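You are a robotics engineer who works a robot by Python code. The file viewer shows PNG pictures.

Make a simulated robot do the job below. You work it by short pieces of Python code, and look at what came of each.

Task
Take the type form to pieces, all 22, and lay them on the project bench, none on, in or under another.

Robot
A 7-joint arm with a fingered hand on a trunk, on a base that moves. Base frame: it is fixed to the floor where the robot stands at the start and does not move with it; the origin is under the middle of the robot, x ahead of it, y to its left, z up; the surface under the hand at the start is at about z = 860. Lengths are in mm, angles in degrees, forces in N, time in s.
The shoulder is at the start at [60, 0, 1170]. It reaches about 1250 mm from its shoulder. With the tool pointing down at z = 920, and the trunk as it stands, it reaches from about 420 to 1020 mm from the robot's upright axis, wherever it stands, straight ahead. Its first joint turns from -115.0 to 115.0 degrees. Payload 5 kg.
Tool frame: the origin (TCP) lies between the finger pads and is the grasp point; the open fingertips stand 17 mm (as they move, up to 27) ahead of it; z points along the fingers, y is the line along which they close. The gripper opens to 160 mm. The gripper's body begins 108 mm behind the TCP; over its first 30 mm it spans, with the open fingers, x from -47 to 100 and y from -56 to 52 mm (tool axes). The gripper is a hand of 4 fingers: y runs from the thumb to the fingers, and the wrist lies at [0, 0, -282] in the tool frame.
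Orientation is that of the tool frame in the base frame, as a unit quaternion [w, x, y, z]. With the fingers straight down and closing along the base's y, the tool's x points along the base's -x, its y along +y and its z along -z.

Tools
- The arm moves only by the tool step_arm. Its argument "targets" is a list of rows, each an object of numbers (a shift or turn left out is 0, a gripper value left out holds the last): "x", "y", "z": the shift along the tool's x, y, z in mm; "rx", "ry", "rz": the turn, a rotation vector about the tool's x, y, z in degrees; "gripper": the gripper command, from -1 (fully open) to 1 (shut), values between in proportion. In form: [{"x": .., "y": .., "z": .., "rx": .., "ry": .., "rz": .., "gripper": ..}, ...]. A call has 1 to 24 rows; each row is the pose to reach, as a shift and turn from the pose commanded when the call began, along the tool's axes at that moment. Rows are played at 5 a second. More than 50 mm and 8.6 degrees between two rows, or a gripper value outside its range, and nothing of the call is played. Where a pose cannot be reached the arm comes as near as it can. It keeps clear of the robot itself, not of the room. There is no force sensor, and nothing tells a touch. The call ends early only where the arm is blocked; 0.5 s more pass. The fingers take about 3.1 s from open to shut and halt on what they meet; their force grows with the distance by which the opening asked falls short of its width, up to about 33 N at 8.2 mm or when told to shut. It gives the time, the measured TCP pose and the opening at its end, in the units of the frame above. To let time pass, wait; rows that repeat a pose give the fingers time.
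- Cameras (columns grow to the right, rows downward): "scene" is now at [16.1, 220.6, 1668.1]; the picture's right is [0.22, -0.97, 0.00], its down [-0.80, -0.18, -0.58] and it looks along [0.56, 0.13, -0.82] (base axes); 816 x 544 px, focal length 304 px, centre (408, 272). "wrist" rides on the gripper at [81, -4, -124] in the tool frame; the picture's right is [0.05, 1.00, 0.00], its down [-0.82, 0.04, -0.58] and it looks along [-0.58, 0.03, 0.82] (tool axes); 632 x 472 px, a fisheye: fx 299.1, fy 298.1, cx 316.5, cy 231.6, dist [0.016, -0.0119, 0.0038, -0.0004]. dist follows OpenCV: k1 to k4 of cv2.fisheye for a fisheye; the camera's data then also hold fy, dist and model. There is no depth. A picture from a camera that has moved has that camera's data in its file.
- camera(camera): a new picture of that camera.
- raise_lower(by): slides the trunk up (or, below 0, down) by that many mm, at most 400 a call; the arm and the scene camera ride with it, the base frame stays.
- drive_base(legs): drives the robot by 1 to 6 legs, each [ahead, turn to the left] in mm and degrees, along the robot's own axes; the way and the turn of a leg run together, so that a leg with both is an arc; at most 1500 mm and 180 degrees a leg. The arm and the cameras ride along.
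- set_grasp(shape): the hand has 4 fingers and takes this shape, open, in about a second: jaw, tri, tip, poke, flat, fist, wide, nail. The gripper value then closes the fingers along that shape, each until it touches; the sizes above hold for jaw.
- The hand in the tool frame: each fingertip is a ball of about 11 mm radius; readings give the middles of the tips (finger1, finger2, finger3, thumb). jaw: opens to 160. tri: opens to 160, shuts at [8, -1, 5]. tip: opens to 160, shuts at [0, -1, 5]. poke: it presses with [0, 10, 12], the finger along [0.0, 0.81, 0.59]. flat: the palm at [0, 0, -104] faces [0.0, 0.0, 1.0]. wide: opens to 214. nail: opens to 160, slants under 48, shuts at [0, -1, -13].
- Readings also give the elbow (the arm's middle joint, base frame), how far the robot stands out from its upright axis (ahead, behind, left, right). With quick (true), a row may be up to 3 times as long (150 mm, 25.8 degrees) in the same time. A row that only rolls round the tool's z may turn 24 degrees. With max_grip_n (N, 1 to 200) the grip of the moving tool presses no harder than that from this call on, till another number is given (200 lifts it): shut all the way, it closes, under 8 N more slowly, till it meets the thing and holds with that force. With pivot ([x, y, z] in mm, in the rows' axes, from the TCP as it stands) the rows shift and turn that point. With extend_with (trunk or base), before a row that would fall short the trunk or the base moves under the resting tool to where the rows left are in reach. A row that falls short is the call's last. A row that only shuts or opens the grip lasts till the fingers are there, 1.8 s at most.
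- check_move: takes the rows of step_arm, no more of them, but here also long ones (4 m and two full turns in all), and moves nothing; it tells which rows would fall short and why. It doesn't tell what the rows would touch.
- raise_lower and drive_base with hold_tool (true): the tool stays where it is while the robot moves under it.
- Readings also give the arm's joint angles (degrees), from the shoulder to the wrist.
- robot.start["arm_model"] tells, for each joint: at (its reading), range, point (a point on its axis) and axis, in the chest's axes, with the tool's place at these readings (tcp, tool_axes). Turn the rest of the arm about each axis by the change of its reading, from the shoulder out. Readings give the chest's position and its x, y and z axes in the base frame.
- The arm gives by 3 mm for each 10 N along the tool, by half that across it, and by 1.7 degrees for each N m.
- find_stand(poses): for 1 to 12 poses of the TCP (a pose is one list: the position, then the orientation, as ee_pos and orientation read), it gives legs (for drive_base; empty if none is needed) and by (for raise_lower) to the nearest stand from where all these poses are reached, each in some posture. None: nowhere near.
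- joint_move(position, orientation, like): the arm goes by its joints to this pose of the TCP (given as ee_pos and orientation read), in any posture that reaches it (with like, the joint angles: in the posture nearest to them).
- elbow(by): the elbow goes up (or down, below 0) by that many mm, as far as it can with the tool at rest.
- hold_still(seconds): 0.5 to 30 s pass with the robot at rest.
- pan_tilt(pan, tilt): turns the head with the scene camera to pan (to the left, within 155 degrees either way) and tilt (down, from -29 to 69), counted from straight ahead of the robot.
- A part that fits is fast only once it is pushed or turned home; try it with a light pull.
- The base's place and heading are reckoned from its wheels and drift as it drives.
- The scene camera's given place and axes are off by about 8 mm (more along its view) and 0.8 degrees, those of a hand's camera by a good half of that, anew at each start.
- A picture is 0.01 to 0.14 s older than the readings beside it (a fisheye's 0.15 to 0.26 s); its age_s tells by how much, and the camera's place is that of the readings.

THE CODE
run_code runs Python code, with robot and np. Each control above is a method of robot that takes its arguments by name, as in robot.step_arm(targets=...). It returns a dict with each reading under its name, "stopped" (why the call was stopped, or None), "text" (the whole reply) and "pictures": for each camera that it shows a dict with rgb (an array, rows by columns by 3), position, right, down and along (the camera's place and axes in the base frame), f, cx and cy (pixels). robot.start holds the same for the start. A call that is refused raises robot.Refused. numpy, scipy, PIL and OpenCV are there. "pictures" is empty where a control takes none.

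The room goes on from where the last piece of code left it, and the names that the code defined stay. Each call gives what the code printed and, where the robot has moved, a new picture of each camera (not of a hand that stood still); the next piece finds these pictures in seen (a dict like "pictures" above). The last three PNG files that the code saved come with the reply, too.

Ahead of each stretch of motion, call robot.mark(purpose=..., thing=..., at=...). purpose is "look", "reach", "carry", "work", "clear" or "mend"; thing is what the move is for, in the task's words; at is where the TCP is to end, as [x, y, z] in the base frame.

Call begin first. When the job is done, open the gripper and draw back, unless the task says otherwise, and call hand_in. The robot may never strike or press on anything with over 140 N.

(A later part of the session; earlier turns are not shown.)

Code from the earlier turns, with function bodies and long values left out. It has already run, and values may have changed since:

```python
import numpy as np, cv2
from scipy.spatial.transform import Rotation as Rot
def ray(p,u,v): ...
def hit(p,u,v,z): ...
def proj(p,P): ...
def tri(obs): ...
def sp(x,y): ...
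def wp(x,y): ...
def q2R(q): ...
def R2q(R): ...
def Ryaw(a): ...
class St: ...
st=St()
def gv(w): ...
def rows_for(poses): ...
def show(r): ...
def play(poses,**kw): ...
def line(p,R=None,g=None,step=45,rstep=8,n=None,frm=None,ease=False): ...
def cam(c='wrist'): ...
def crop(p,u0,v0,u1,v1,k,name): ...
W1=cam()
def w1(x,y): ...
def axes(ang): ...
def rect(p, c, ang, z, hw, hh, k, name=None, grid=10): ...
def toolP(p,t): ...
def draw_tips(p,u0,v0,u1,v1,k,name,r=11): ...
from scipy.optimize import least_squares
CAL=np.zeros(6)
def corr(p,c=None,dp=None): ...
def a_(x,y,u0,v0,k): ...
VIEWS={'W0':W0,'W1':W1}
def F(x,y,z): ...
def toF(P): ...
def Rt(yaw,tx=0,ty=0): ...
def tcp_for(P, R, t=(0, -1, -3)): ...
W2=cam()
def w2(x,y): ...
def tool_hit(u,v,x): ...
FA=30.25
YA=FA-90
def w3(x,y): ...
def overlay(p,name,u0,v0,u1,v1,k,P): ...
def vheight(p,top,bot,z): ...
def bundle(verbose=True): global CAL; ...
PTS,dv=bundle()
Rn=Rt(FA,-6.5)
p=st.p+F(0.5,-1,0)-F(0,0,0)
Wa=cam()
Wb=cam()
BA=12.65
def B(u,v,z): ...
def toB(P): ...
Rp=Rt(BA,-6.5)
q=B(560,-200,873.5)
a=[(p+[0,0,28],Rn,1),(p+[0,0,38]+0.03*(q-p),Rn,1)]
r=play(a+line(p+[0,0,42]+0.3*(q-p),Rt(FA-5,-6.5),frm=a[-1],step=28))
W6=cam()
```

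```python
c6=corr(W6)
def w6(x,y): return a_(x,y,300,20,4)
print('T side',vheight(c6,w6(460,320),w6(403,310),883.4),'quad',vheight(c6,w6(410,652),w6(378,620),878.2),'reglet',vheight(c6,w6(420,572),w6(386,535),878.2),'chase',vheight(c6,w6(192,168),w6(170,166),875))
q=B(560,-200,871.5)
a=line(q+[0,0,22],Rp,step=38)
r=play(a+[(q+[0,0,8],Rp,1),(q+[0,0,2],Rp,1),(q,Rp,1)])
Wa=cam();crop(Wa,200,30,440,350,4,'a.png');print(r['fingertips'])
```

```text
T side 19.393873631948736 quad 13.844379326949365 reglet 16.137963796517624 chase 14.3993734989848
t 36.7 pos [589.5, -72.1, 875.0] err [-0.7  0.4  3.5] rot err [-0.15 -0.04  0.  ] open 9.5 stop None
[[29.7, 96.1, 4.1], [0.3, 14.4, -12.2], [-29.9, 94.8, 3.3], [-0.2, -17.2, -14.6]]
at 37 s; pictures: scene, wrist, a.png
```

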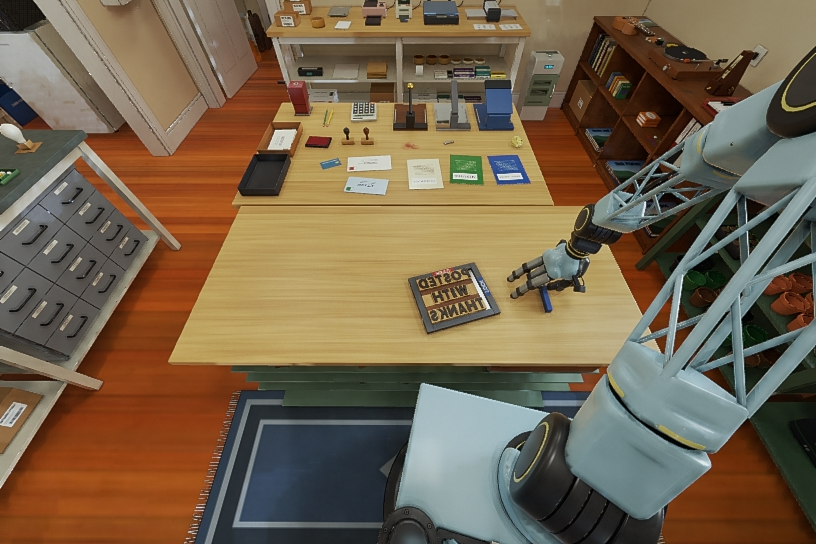

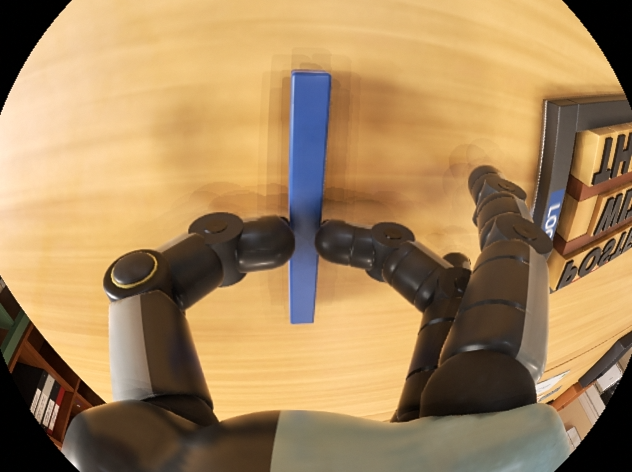

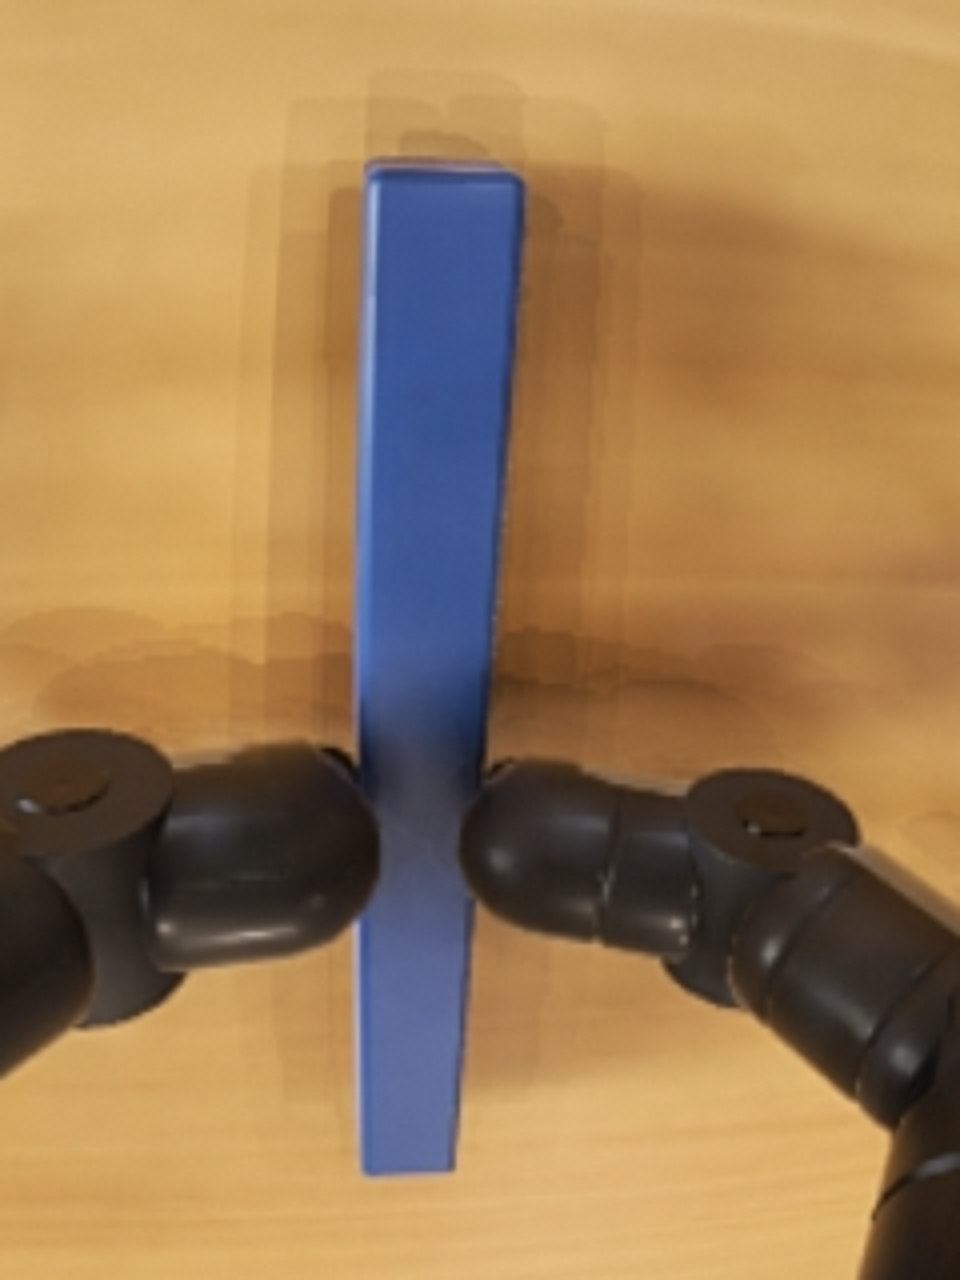

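```python
FC=F(0.5,0,0)[:2]
vn=list(VIEWS)
rect(corr(W1,CAL+dv[1]),FC,FA,883.5,110,90,6.5,'a.png');
rect(corr(W2,CAL+dv[2]),FC,FA,883.5,110,90,6.5,'b.png');
```

```text
at 37 s; pictures: a.png, b.png
```

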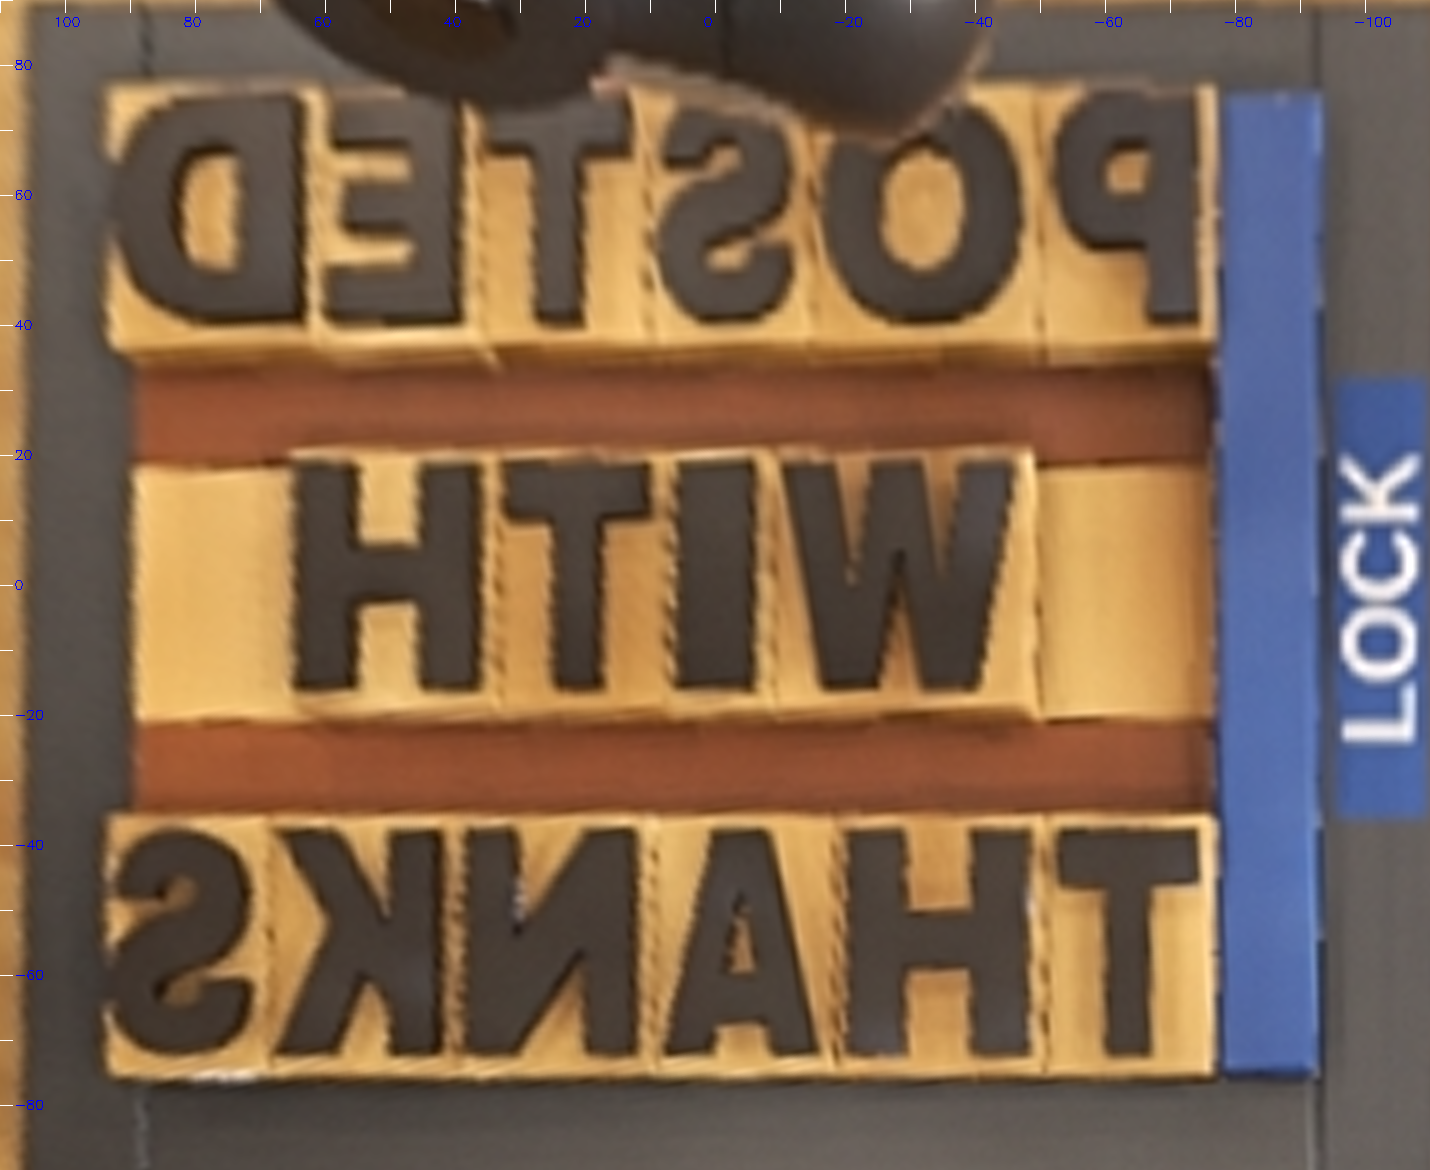

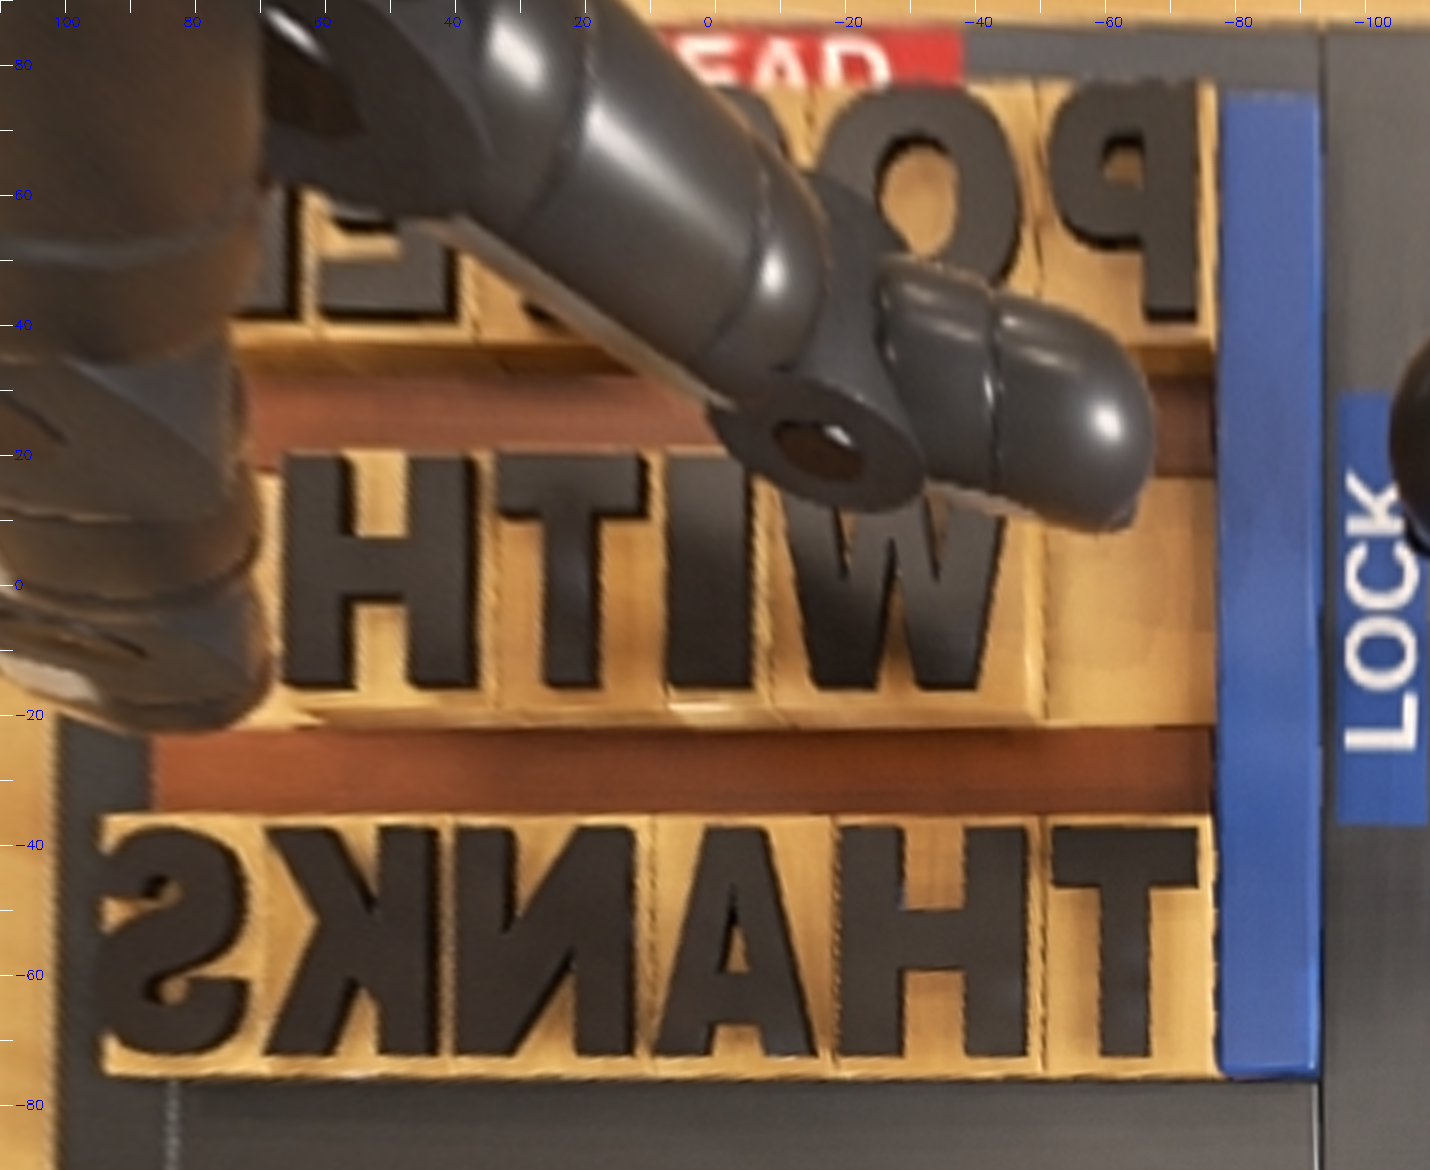

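```python
def arc(p1,R1=None,g1=None,zc=915,frm=None,vmax=42,v0=7,v1=6,acc=0.55,rstep=8.3,vert0=None,vert1=None,gfrac=0.0):
    p0,R0,g0=frm if frm is not None else (st.p,st.R,st.g)
    p0=np.asarray(p0,float);p1=np.asarray(p1,float);R1=R0 if R1 is None else R1;g1=g0 if g1 is None else g1
    d=p1[:2]-p0[:2];D=np.linalg.norm(d);e=np.append(d/max(D,1e-9),0);up=np.array([0,0,1.])
    h0=max(zc-p0[2],0);h1=max(zc-p1[2],0)
    a0=min(h0,h0*0.62 if vert0 is None else vert0);a1=min(h1,h1*0.62 if vert1 is None else vert1)
    T0=p0+up*h0;T1=p1+up*h1;rr=min(45,D/2)
    def bez(A,Bq,C,n=30): t=np.linspace(0,1,n)[:,None];return (1-t)**2*A+2*t*(1-t)*Bq+t*t*C
    dirn=(T1-T0)/max(np.linalg.norm(T1-T0),1e-9)
    P=np.vstack([np.linspace(p0,p0+up*a0,10),bez(p0+up*a0,T0,T0+dirn*rr),np.linspace(T0+dirn*rr,T1-dirn*rr,60),bez(T1-dirn*rr,T1,p1+up*a1),np.linspace(p1+up*a1,p1,10)])
    s_=np.concatenate([[0],np.cumsum(np.linalg.norm(np.diff(P,axis=0),axis=1))]);L=s_[-1]
    rv=(R1*R0.inv()).as_rotvec();ang=np.degrees(np.linalg.norm(rv))
    sa,sb=a0*0.8,L-a1
    vr=(sb-sa)*rstep/max(ang,1e-6)
    ss=np.linspace(0,L,600)
    v=np.minimum(vmax,np.minimum(v0+acc*ss,v1+acc*(L-ss)))
    v=np.where((ss>sa-vr)&(ss<sb+vr),np.minimum(v,vr),v)
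    tt=np.concatenate([[0],np.cumsum(np.diff(ss)/(.5*(v[1:]+v[:-1])))]);n=int(np.ceil(tt[-1]))
    out=[]
    for i in range(1,n+1):
        si=np.interp(i/n*tt[-1],tt,ss);f=np.clip((si-sa)/(sb-sa),0,1)
        out.append((np.array([np.interp(si,s_,P[:,k]) for k in range(3)]),Rot.from_rotvec(rv*f)*R0,g1 if si/L>=gfrac else g0))
    return out
NT=(0,-1.6,-1.0)
def nail_tcp(P,R,z):
    t=tcp_for([P[0],P[1],z],R,NT);t[2]=z;return t
OPEN=gv(46.5)
Rg=Rt(YA,-5);pg=nail_tcp(F(-55.4,-64.5,0),Rg,875)
robot.mark(purpose='clear',thing='lock bar of the type form',at=(st.p+[0,0,30]).tolist())
q=st.p+[0,0,2.5]
r=play([(q,st.R,1),(q,st.R,gv(26)),(q+[0,0,6],st.R,gv(30))])
robot.mark(purpose='reach',thing='letter T of the type form',at=pg.tolist())
a=arc(pg+[0,0,17],Rg,OPEN,zc=915,vert0=10,vert1=3,v0=12,v1=12);print(len(a))
r=play(a);print(r['fingertips'])
Wa=cam();draw_tips(corr(Wa),170,90,450,300,5,'a.png')
rect(corr(Wa),F(-40,-50,0),FA,883.5,60,70,8,'b.png');
```

```text
t 38.8 pos [590.0, -72.0, 880.2] err [-0.2  0.5  0.2] rot err [-0.15 -0.04  0.  ] open 29.2 stop None
11
t 41.5 pos [492.3, 113.3, 892.5] err [ 0.4 -0.2  0.5] rot err [-0.17 -0.33 -0.07] open 47.9 stop None
[[29.9, 124.7, -15.7], [0.1, 33.6, -12.3], [-30.3, 123.3, -13.7], [-0.3, -35.7, -14.4]]
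at 41 s; pictures: scene, wrist, a.png, b.png
```

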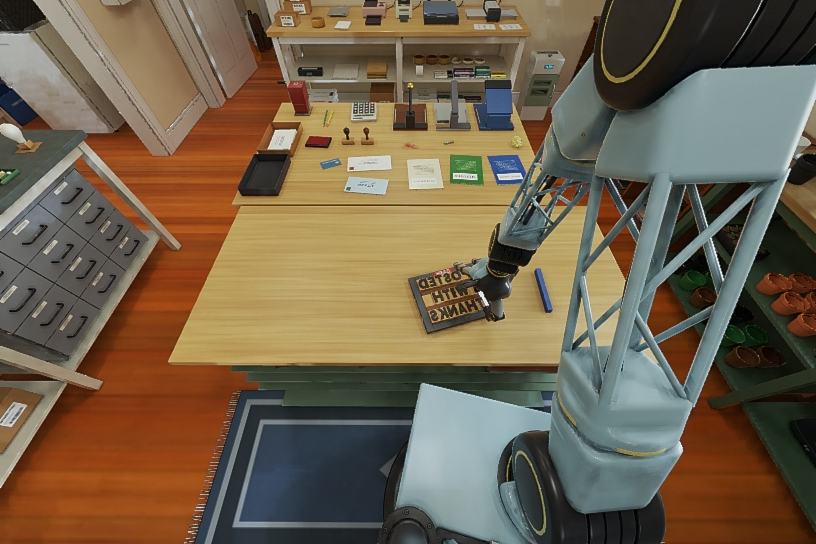

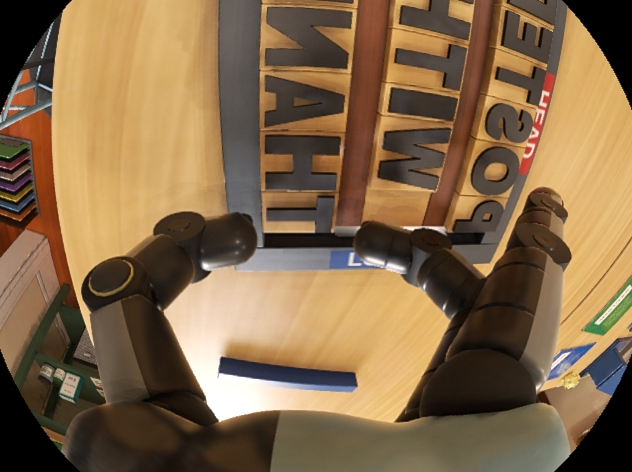

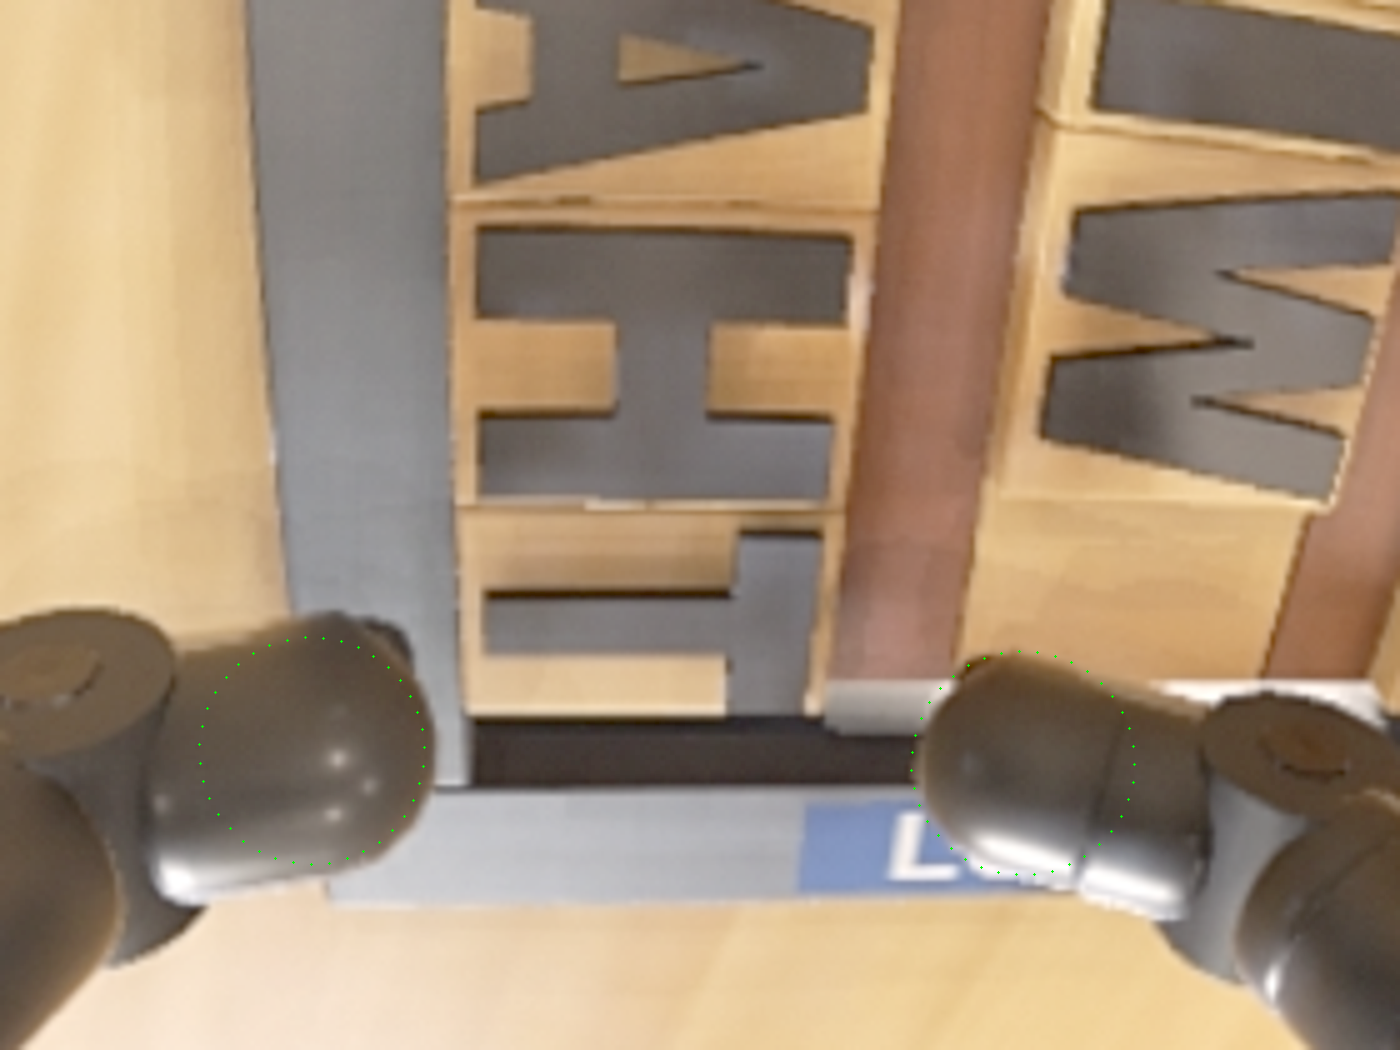

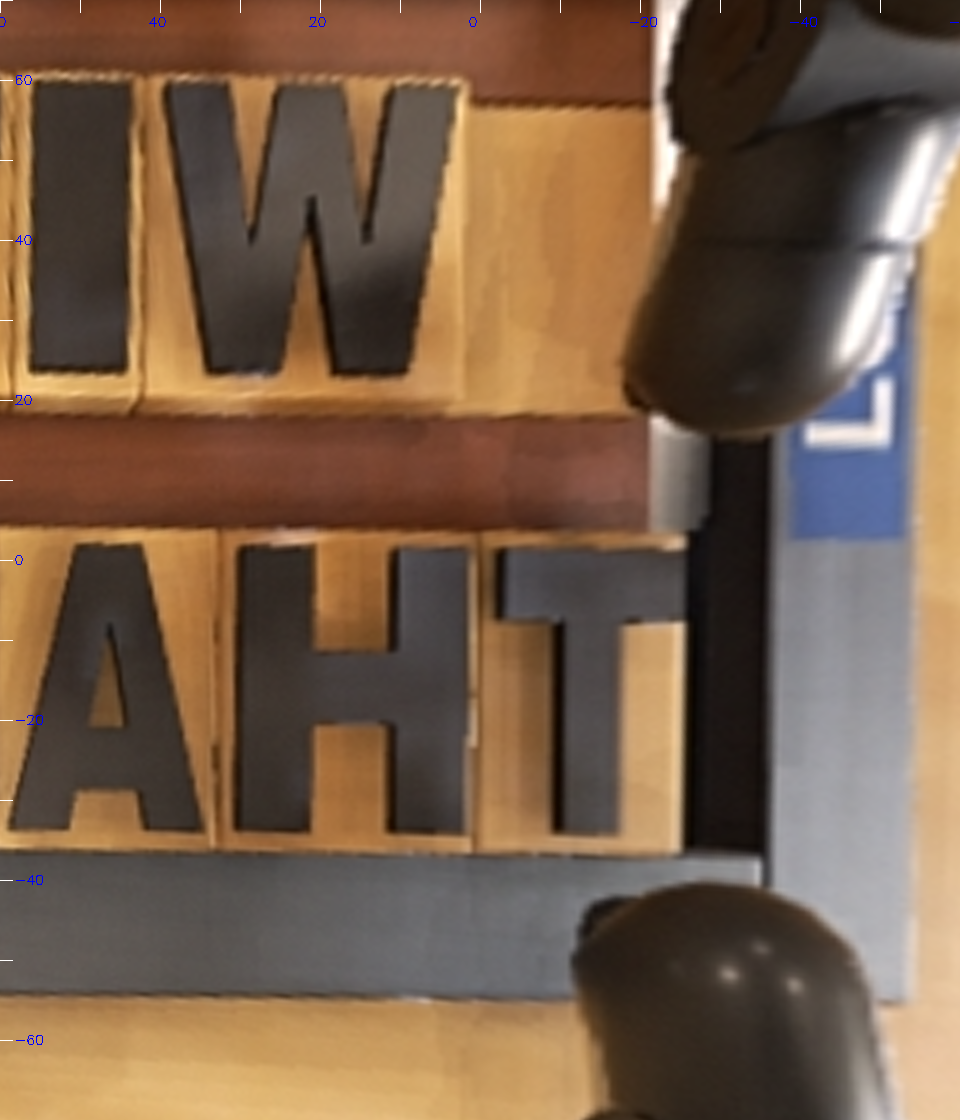

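```python
pg=nail_tcp(F(-56,-63.7,0),Rg,875)
r=play([(pg+[0,0,8],Rg,OPEN),(pg+[0,0,2],Rg,OPEN),(pg,Rg,OPEN),(pg,Rg,1)],max_grip_n=7);print(r['fingertips'])
Wa=cam();crop(Wa,170,130,450,300,5,'a.png')
robot.mark(purpose='carry',thing='letter T of the type form',at=B(480,-120,873).tolist())
r=play([(pg+[0,0,dz],Rg,1) for dz in (4,11,19,27)]);print(r['fingertips'])
Wb=cam();crop(Wb,170,130,450,300,5,'b.png')
```

```text
t 43.4 pos [492.0, 113.3, 876.7] err [ 1.  -0.6  1.7] rot err [-0.06 -0.14  0.1 ] open 35.1 stop None
[[30.0, 121.8, -12.2], [-0.2, 27.2, -12.2], [-29.9, 121.2, -11.7], [0.2, -30.7, -14.8]]
t 44.7 pos [490.7, 114.2, 902.4] err [-0.3  0.3  0.4] rot err [ 0.02  0.22 -0.05] open 22.7 stop None
[[30.2, 108.3, -1.8], [-0.3, 18.1, -13.8], [-29.9, 102.9, 0.7], [0.2, -24.1, -14.7]]
at 45 s; pictures: scene, wrist, a.png, b.png
```

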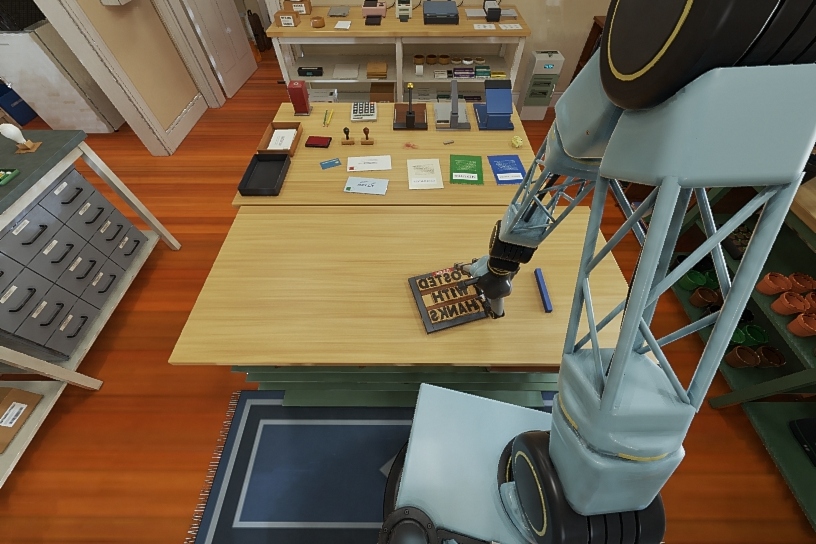

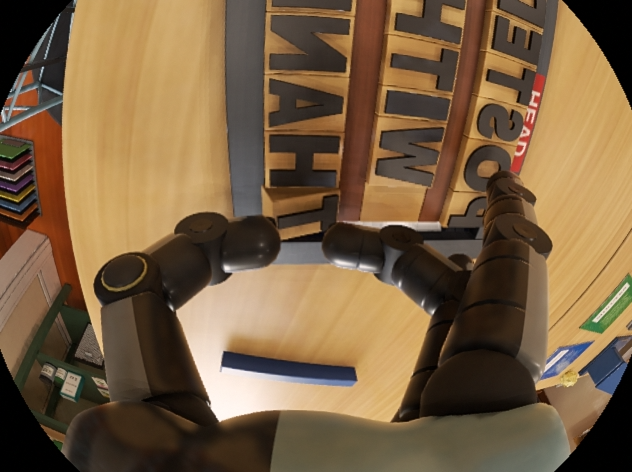

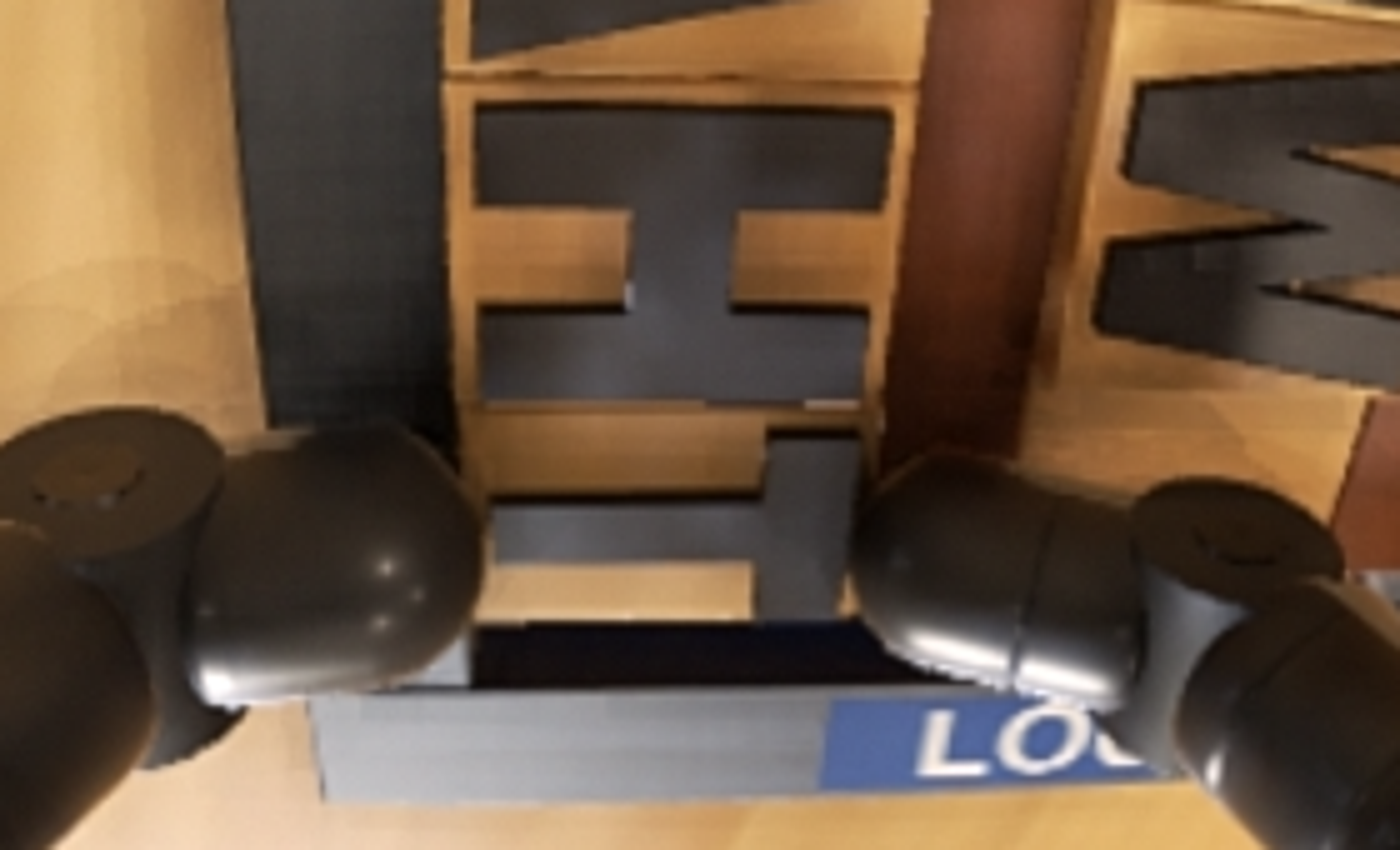

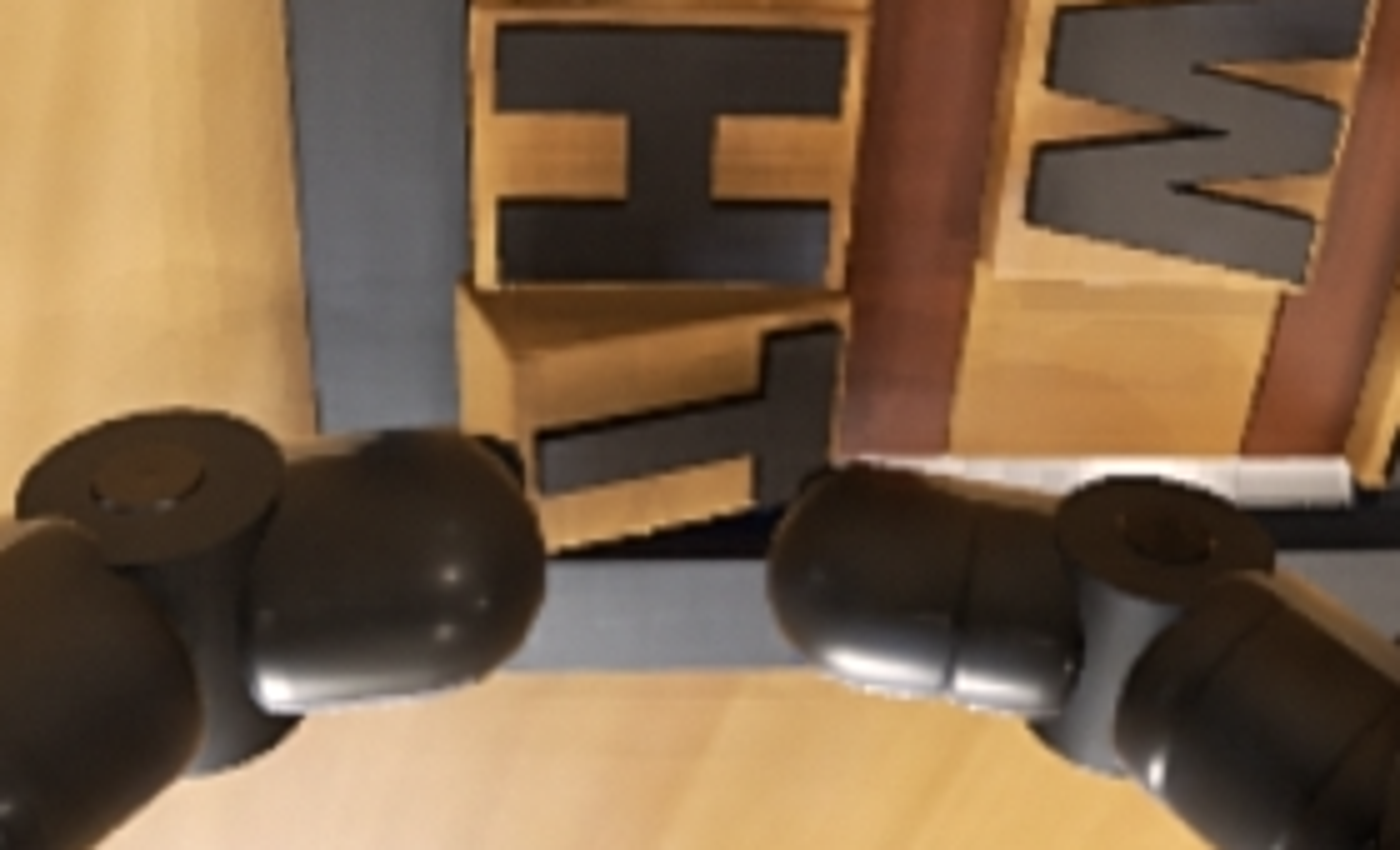

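```python
for nm,uv in [('bar finger',a_(1175,505,200,150,6)),('bar thumb',a_(88,455,200,150,6)),('T finger',a_(1248,535,170,130,5)),('T thumb',a_(88,470,170,130,5)),('open finger',a_(1310,745,170,90,5)),('open thumb',a_(45,672,170,90,5))]:
    print(nm,[tool_hit(*uv,x) for x in (11,13)])
for nm,uv in [('thumb nail',a_(392,635,170,90,5)),('finger nail',a_(965,672,170,90,5))]: print(nm,[tool_hit(*uv,x) for x in (0,3,6,8)])
Wc=cam();crop(Wc,220,150,400,280,8,'a.png');print(Wc['position'],Wb['position'])
S=cam('scene');crop(S,440,260,530,340,12,'b.png')
```

```text
bar finger [array([ 11. ,  39.9, -19.9]), array([ 13. ,  38.8, -22.8])]
bar thumb [array([ 11. , -41.6, -19.1]), array([ 13. , -40.5, -22. ])]
T finger [array([ 11. ,  51. , -21.4]), array([ 13. ,  49.7, -24.2])]
T thumb [array([ 11. , -55.2, -18.4]), array([ 13. , -53.7, -21.4])]
open finger [array([ 11. ,  56.9, -22.6]), array([ 13. ,  55.4, -25.4])]
open thumb [array([ 11. , -59.4, -19. ]), array([ 13. , -57.8, -22. ])]
thumb nail [array([  0. , -31.5,   6.6]), array([  3. , -30.4,   1.9]), array([  6. , -29.3,  -2.9]), array([  8. , -28.6,  -6. ])]
finger nail [array([ 0. , 29.5,  3.9]), array([ 3. , 28.4, -0.8]), array([ 6. , 27.4, -5.4]), array([ 8. , 26.7, -8.5])]
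[ 437.1  177.4 1026.9] [ 437.2  177.4 1026.9]
at 45 s; pictures: a.png, b.png
```

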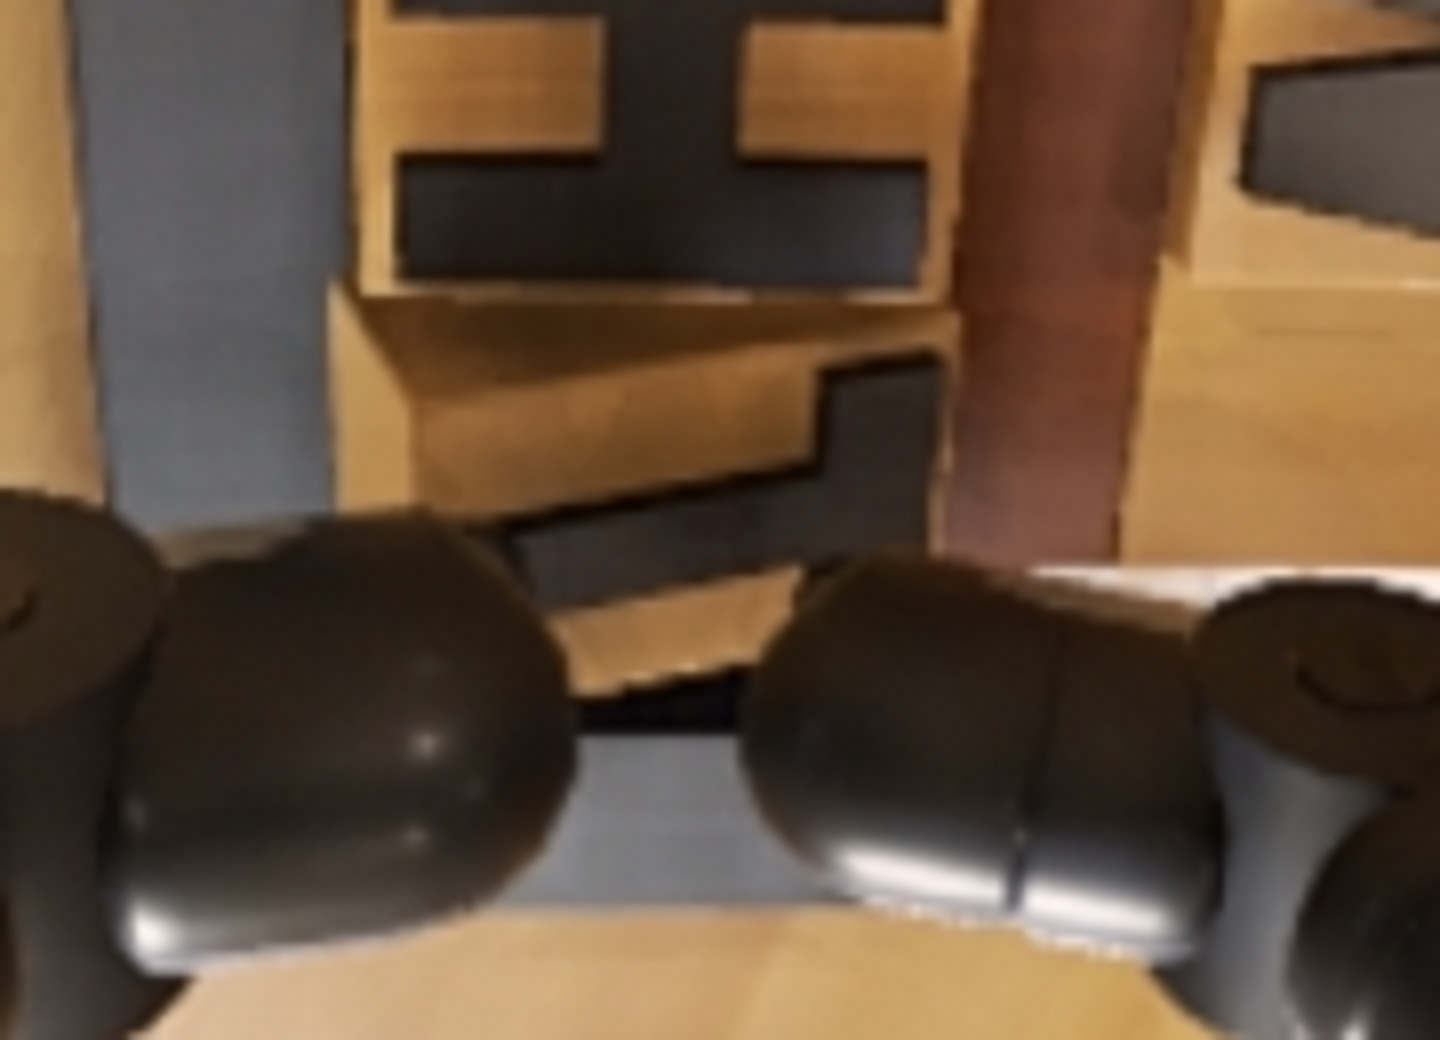

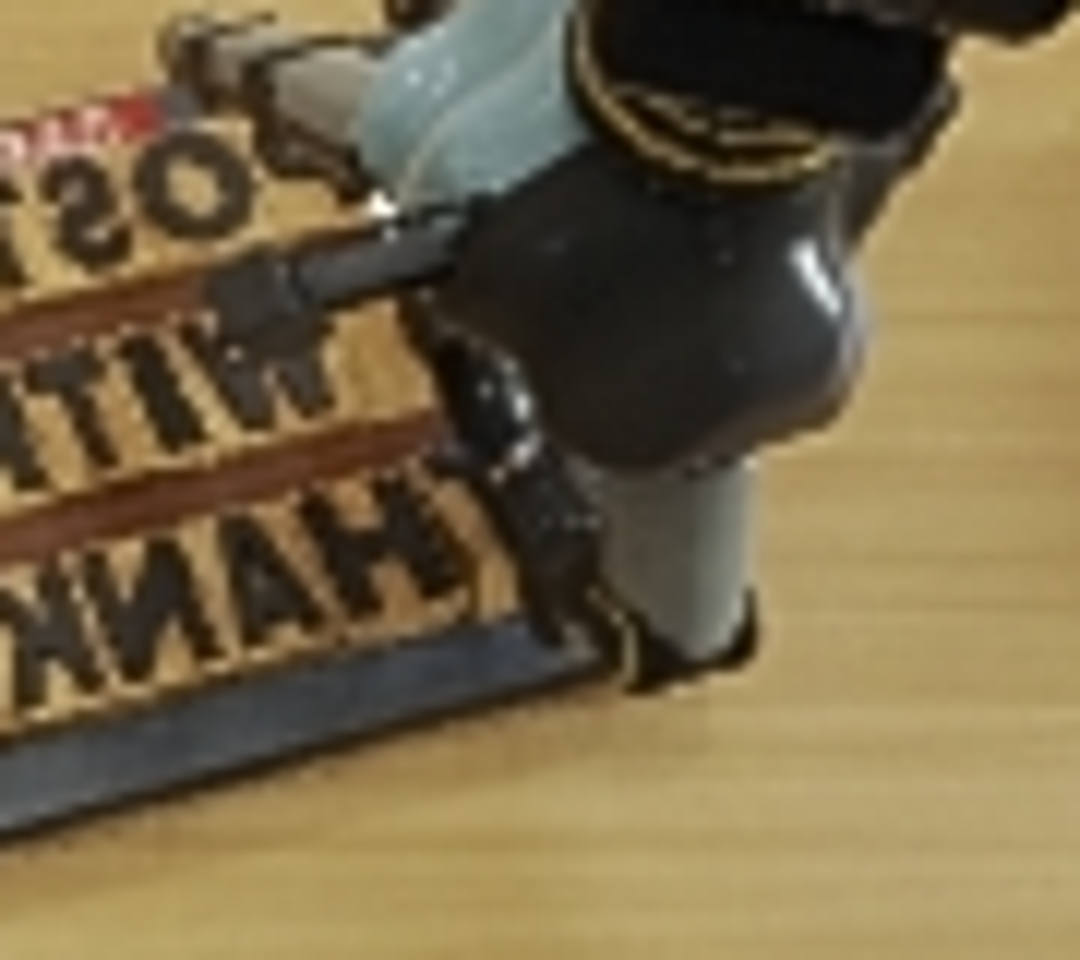

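```python
cc=corr(Wc)
def wc(x,y): return a_(x,y,220,150,8)
for nm,uv,z in [('H foot corner',(362,293),883.5),('H head corner',(950,303),883.5),('reglet end',(1118,567),878.2),('Wcorner',(1190,283),883.5)]: print(nm,toF(hit(cc,*wc(*uv),z)).round(1))
def Tpts(x):
    cx,cy,cz,th,ya=x
    Rl=Rot.from_euler('z',ya,degrees=True)*Rot.from_euler('y',th,degrees=True)
    L=np.array([[-20,13.1,-10.2],[-20,13.1,10.2],[20,13.1,10.2],[17.6,10.9,12.4],[9,10.9,12.4]])
    return np.array([F(*(Rl.apply(l)+[cx,cy,cz])) for l in L]),Rl
obs=np.array([wc(333,280),wc(415,400),wc(957,315),wc(942,355),wc(820,378)])
def f(x):
    P,Rl=Tpts(x)
    ib=Rl.apply([20,0,-10.2])[2]+x[2]
    return np.concatenate([(proj(cc,P)-obs).ravel()/.6,[(ib-863)/1.,x[4]/3]])
so=least_squares(f,[-55.6,-64,879,18,0]);print(so.x.round(1),so.fun.round(1))
print(toF(Tpts(so.x)[0]).round(1))
```

```text
H foot corner [-75.8 -50.3 883.5]
H head corner [-35.4 -50.9 883.5]
reglet end [-18.9 -76.1 878.2]
Wcorner [-18.5 -48.9 883.5]
[-5.630e+01 -6.620e+01  8.778e+02  1.850e+01  8.000e-01] [-0.5 -0.8 -1.2  0.9  0.3 -0.5 -0.4  0.8  1.8 -0.1 -1.3  0.3]
[[-78.7 -53.4 874.4]
 [-72.2 -53.3 893.8]
 [-34.3 -52.8 881.1]
 [-35.8 -55.  883.9]
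 [-44.  -55.1 886.7]]
at 45 s; pictures: none, as the robot has not moved
```

```python
RT1=Rt(FA,-13.5,18.5)
pT1=F(-65.3,-42.1,896.8)-RT1.apply([0,23,6.5])
robot.mark(purpose='mend',thing='letter T of the type form',at=pT1.tolist())
r=play(line(st.p+[0,0,32],Rt(YA+12,-5),1,n=2))
r=robot.set_grasp(shape='tip');st.g=-1;st.last=r
hov=pT1+[0,0,20]
a=line(hov+[0,0,8],RT1,gv(42),rstep=7.8)
a=[(q,Rr,gv(42)) for q,Rr,g in a]
r=play(a+[(hov,RT1,gv(42))]);print(r['fingertips'],r['joint angles'])
Wa=cam();draw_tips(corr(Wa),190,110,430,300,6,'a.png')
```

```text
t 46.4 pos [490.1, 114.9, 933.4] err [-0.9  1.  -0.6] rot err [ 0.   -0.3   0.15] open 0.1 stop None
t 50.2 pos [483.5, 107.4, 916.9] err [ 0.6  0.9 -0.8] rot err [ 0.07 -0.02 -0.07] open 44.0 stop None
[[29.0, 124.9, -15.6], [0.0, 31.2, 6.3], [-30.3, 125.0, -15.1], [0.3, -35.1, 4.1]] [5.4, 33.5, 18.3, 122.4, -3.7, 47.2, -103.0]
at 50 s; pictures: scene, wrist, a.png
```

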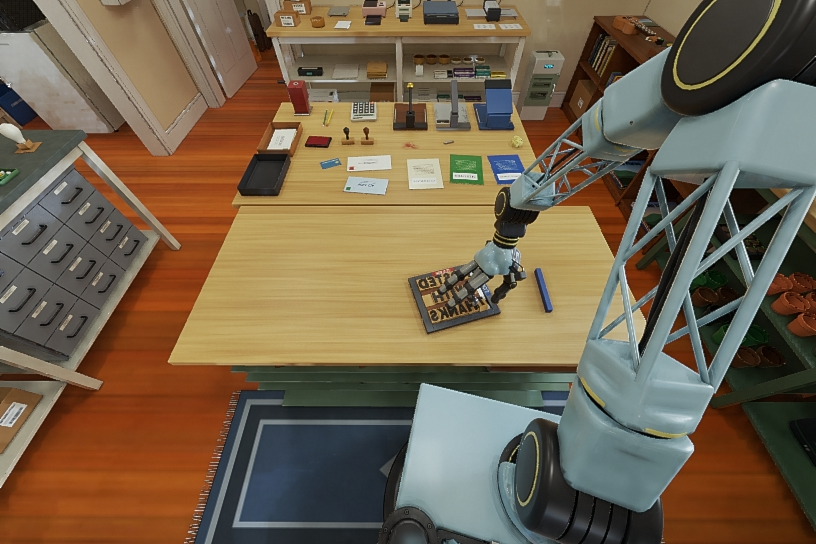

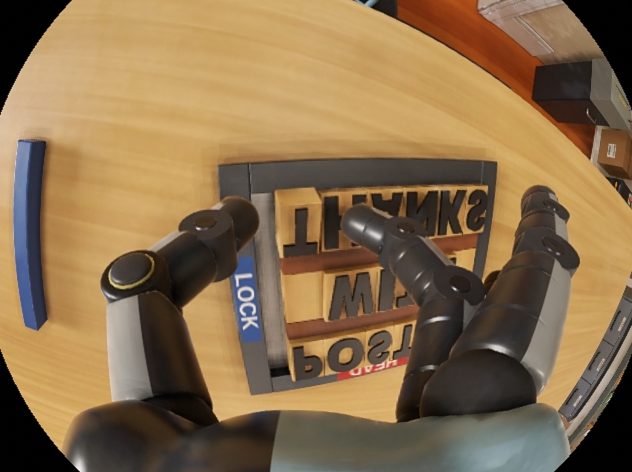

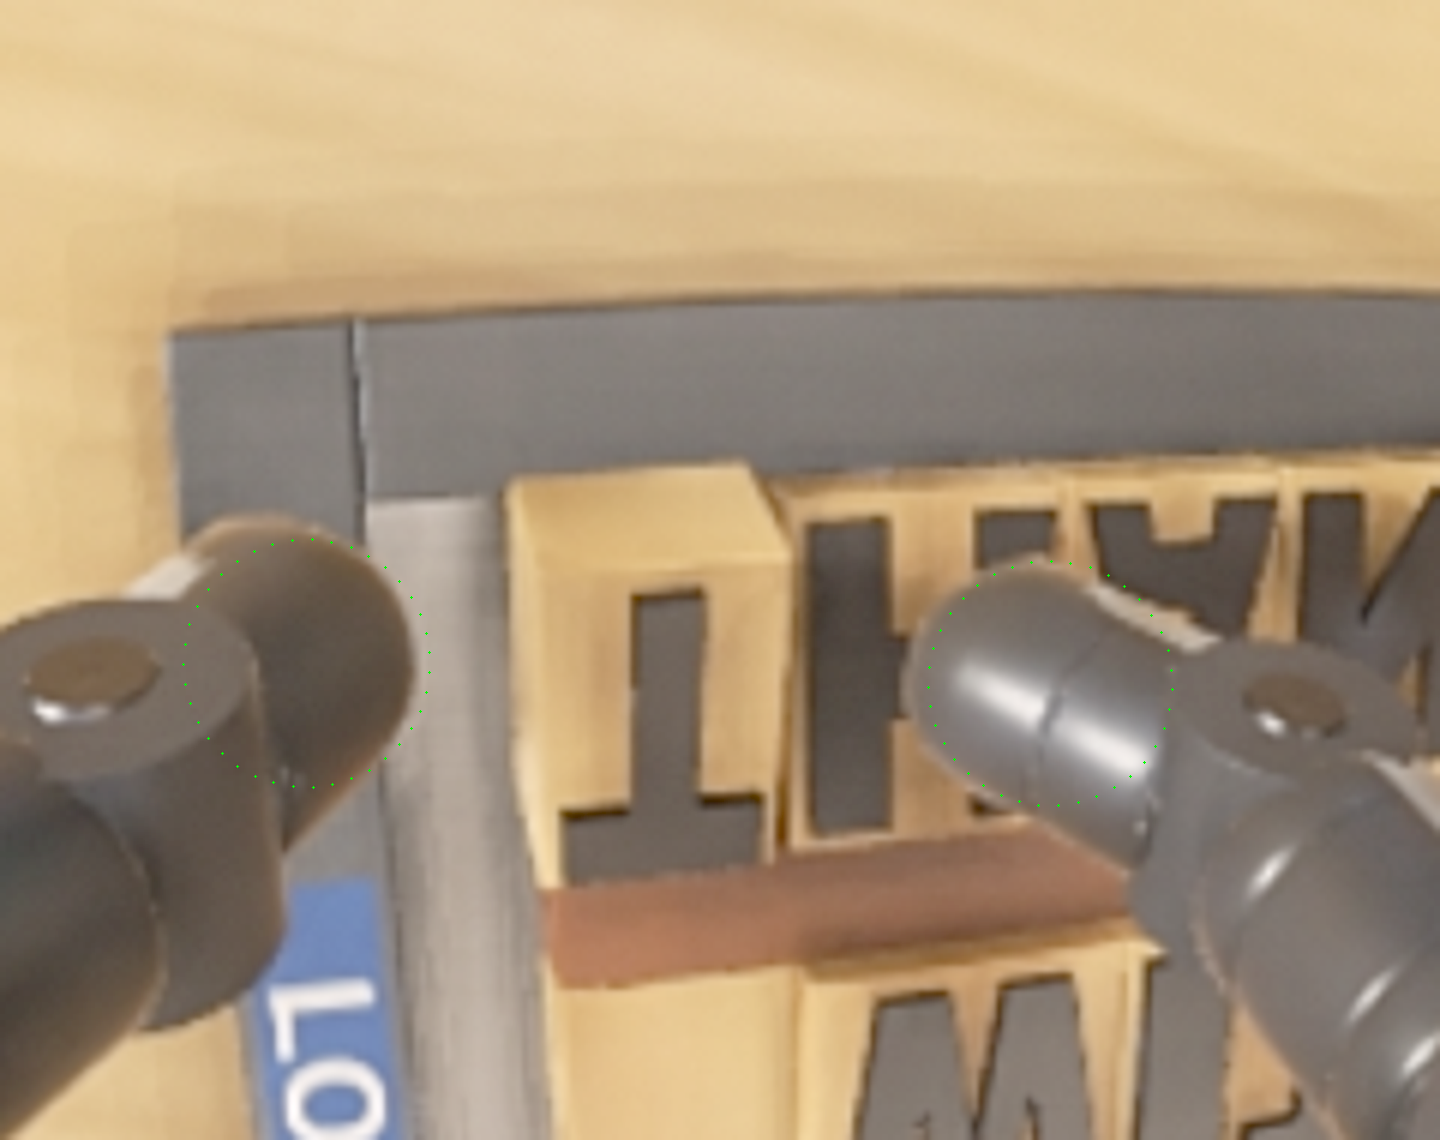

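```python
ca=corr(Wa)
def wa(x,y): return a_(x,y,190,110,6)
for nm,a,b in [('outer bottom H',wc(333,280),wa(745,463)),('outer top H',wc(415,400),wa(790,556)),('H foot corner',wc(362,293),wa(790,497))]:
    X,e=tri([(cc,*a),(ca,*b)]);print(nm,toF(X).round(1),e)
for nm,uv,z in [('outer top lock',(533,566),894.5),('outer top H',(790,556),894.5),('outer bottom lock',(508,483),875.5),('rim inner',(368,503),875),('rim corner',(170,333),875)]: print(nm,toF(hit(ca,*wa(*uv),z)).round(1))
for t in ([0,31,6.3],[0,-35,4.1],[0,22.5,6.5],[0,-25,4.3]): print(toF(toolP(Wa,t)).round(1))
print(tool_hit(*wa(1295,705),12),tool_hit(*wa(92,678),13))
```

```text
outer bottom H [-78.7 -51.9 877.8] [array([-0.8, -0.2]), array([-0.2,  0.7])]
outer top H [-72.  -51.8 895.6] [array([-0.6, -0.2]), array([-0.1,  0.5])]
H foot corner [-76.  -49.1 885.6] [array([-0.8, -0.2]), array([-0.2,  0.7])]
outer top lock [-73.1 -76.7 894.5]
outer top H [-72.1 -51.5 894.5]
outer bottom lock [-78.4 -76.8 875.5]
rim inner [-77.3 -91.5 875. ]
rim corner [ -96.7 -110.7  875. ]
[-63.7 -33.9 918. ]
[-67.9 -98.6 905.3]
[-64.4 -42.1 915.9]
[-67.3 -88.8 907.4]
[ 12.   45.6 -15.6] [ 13.  -45.5 -20.1]
at 50 s; pictures: none, as the robot has not moved
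```

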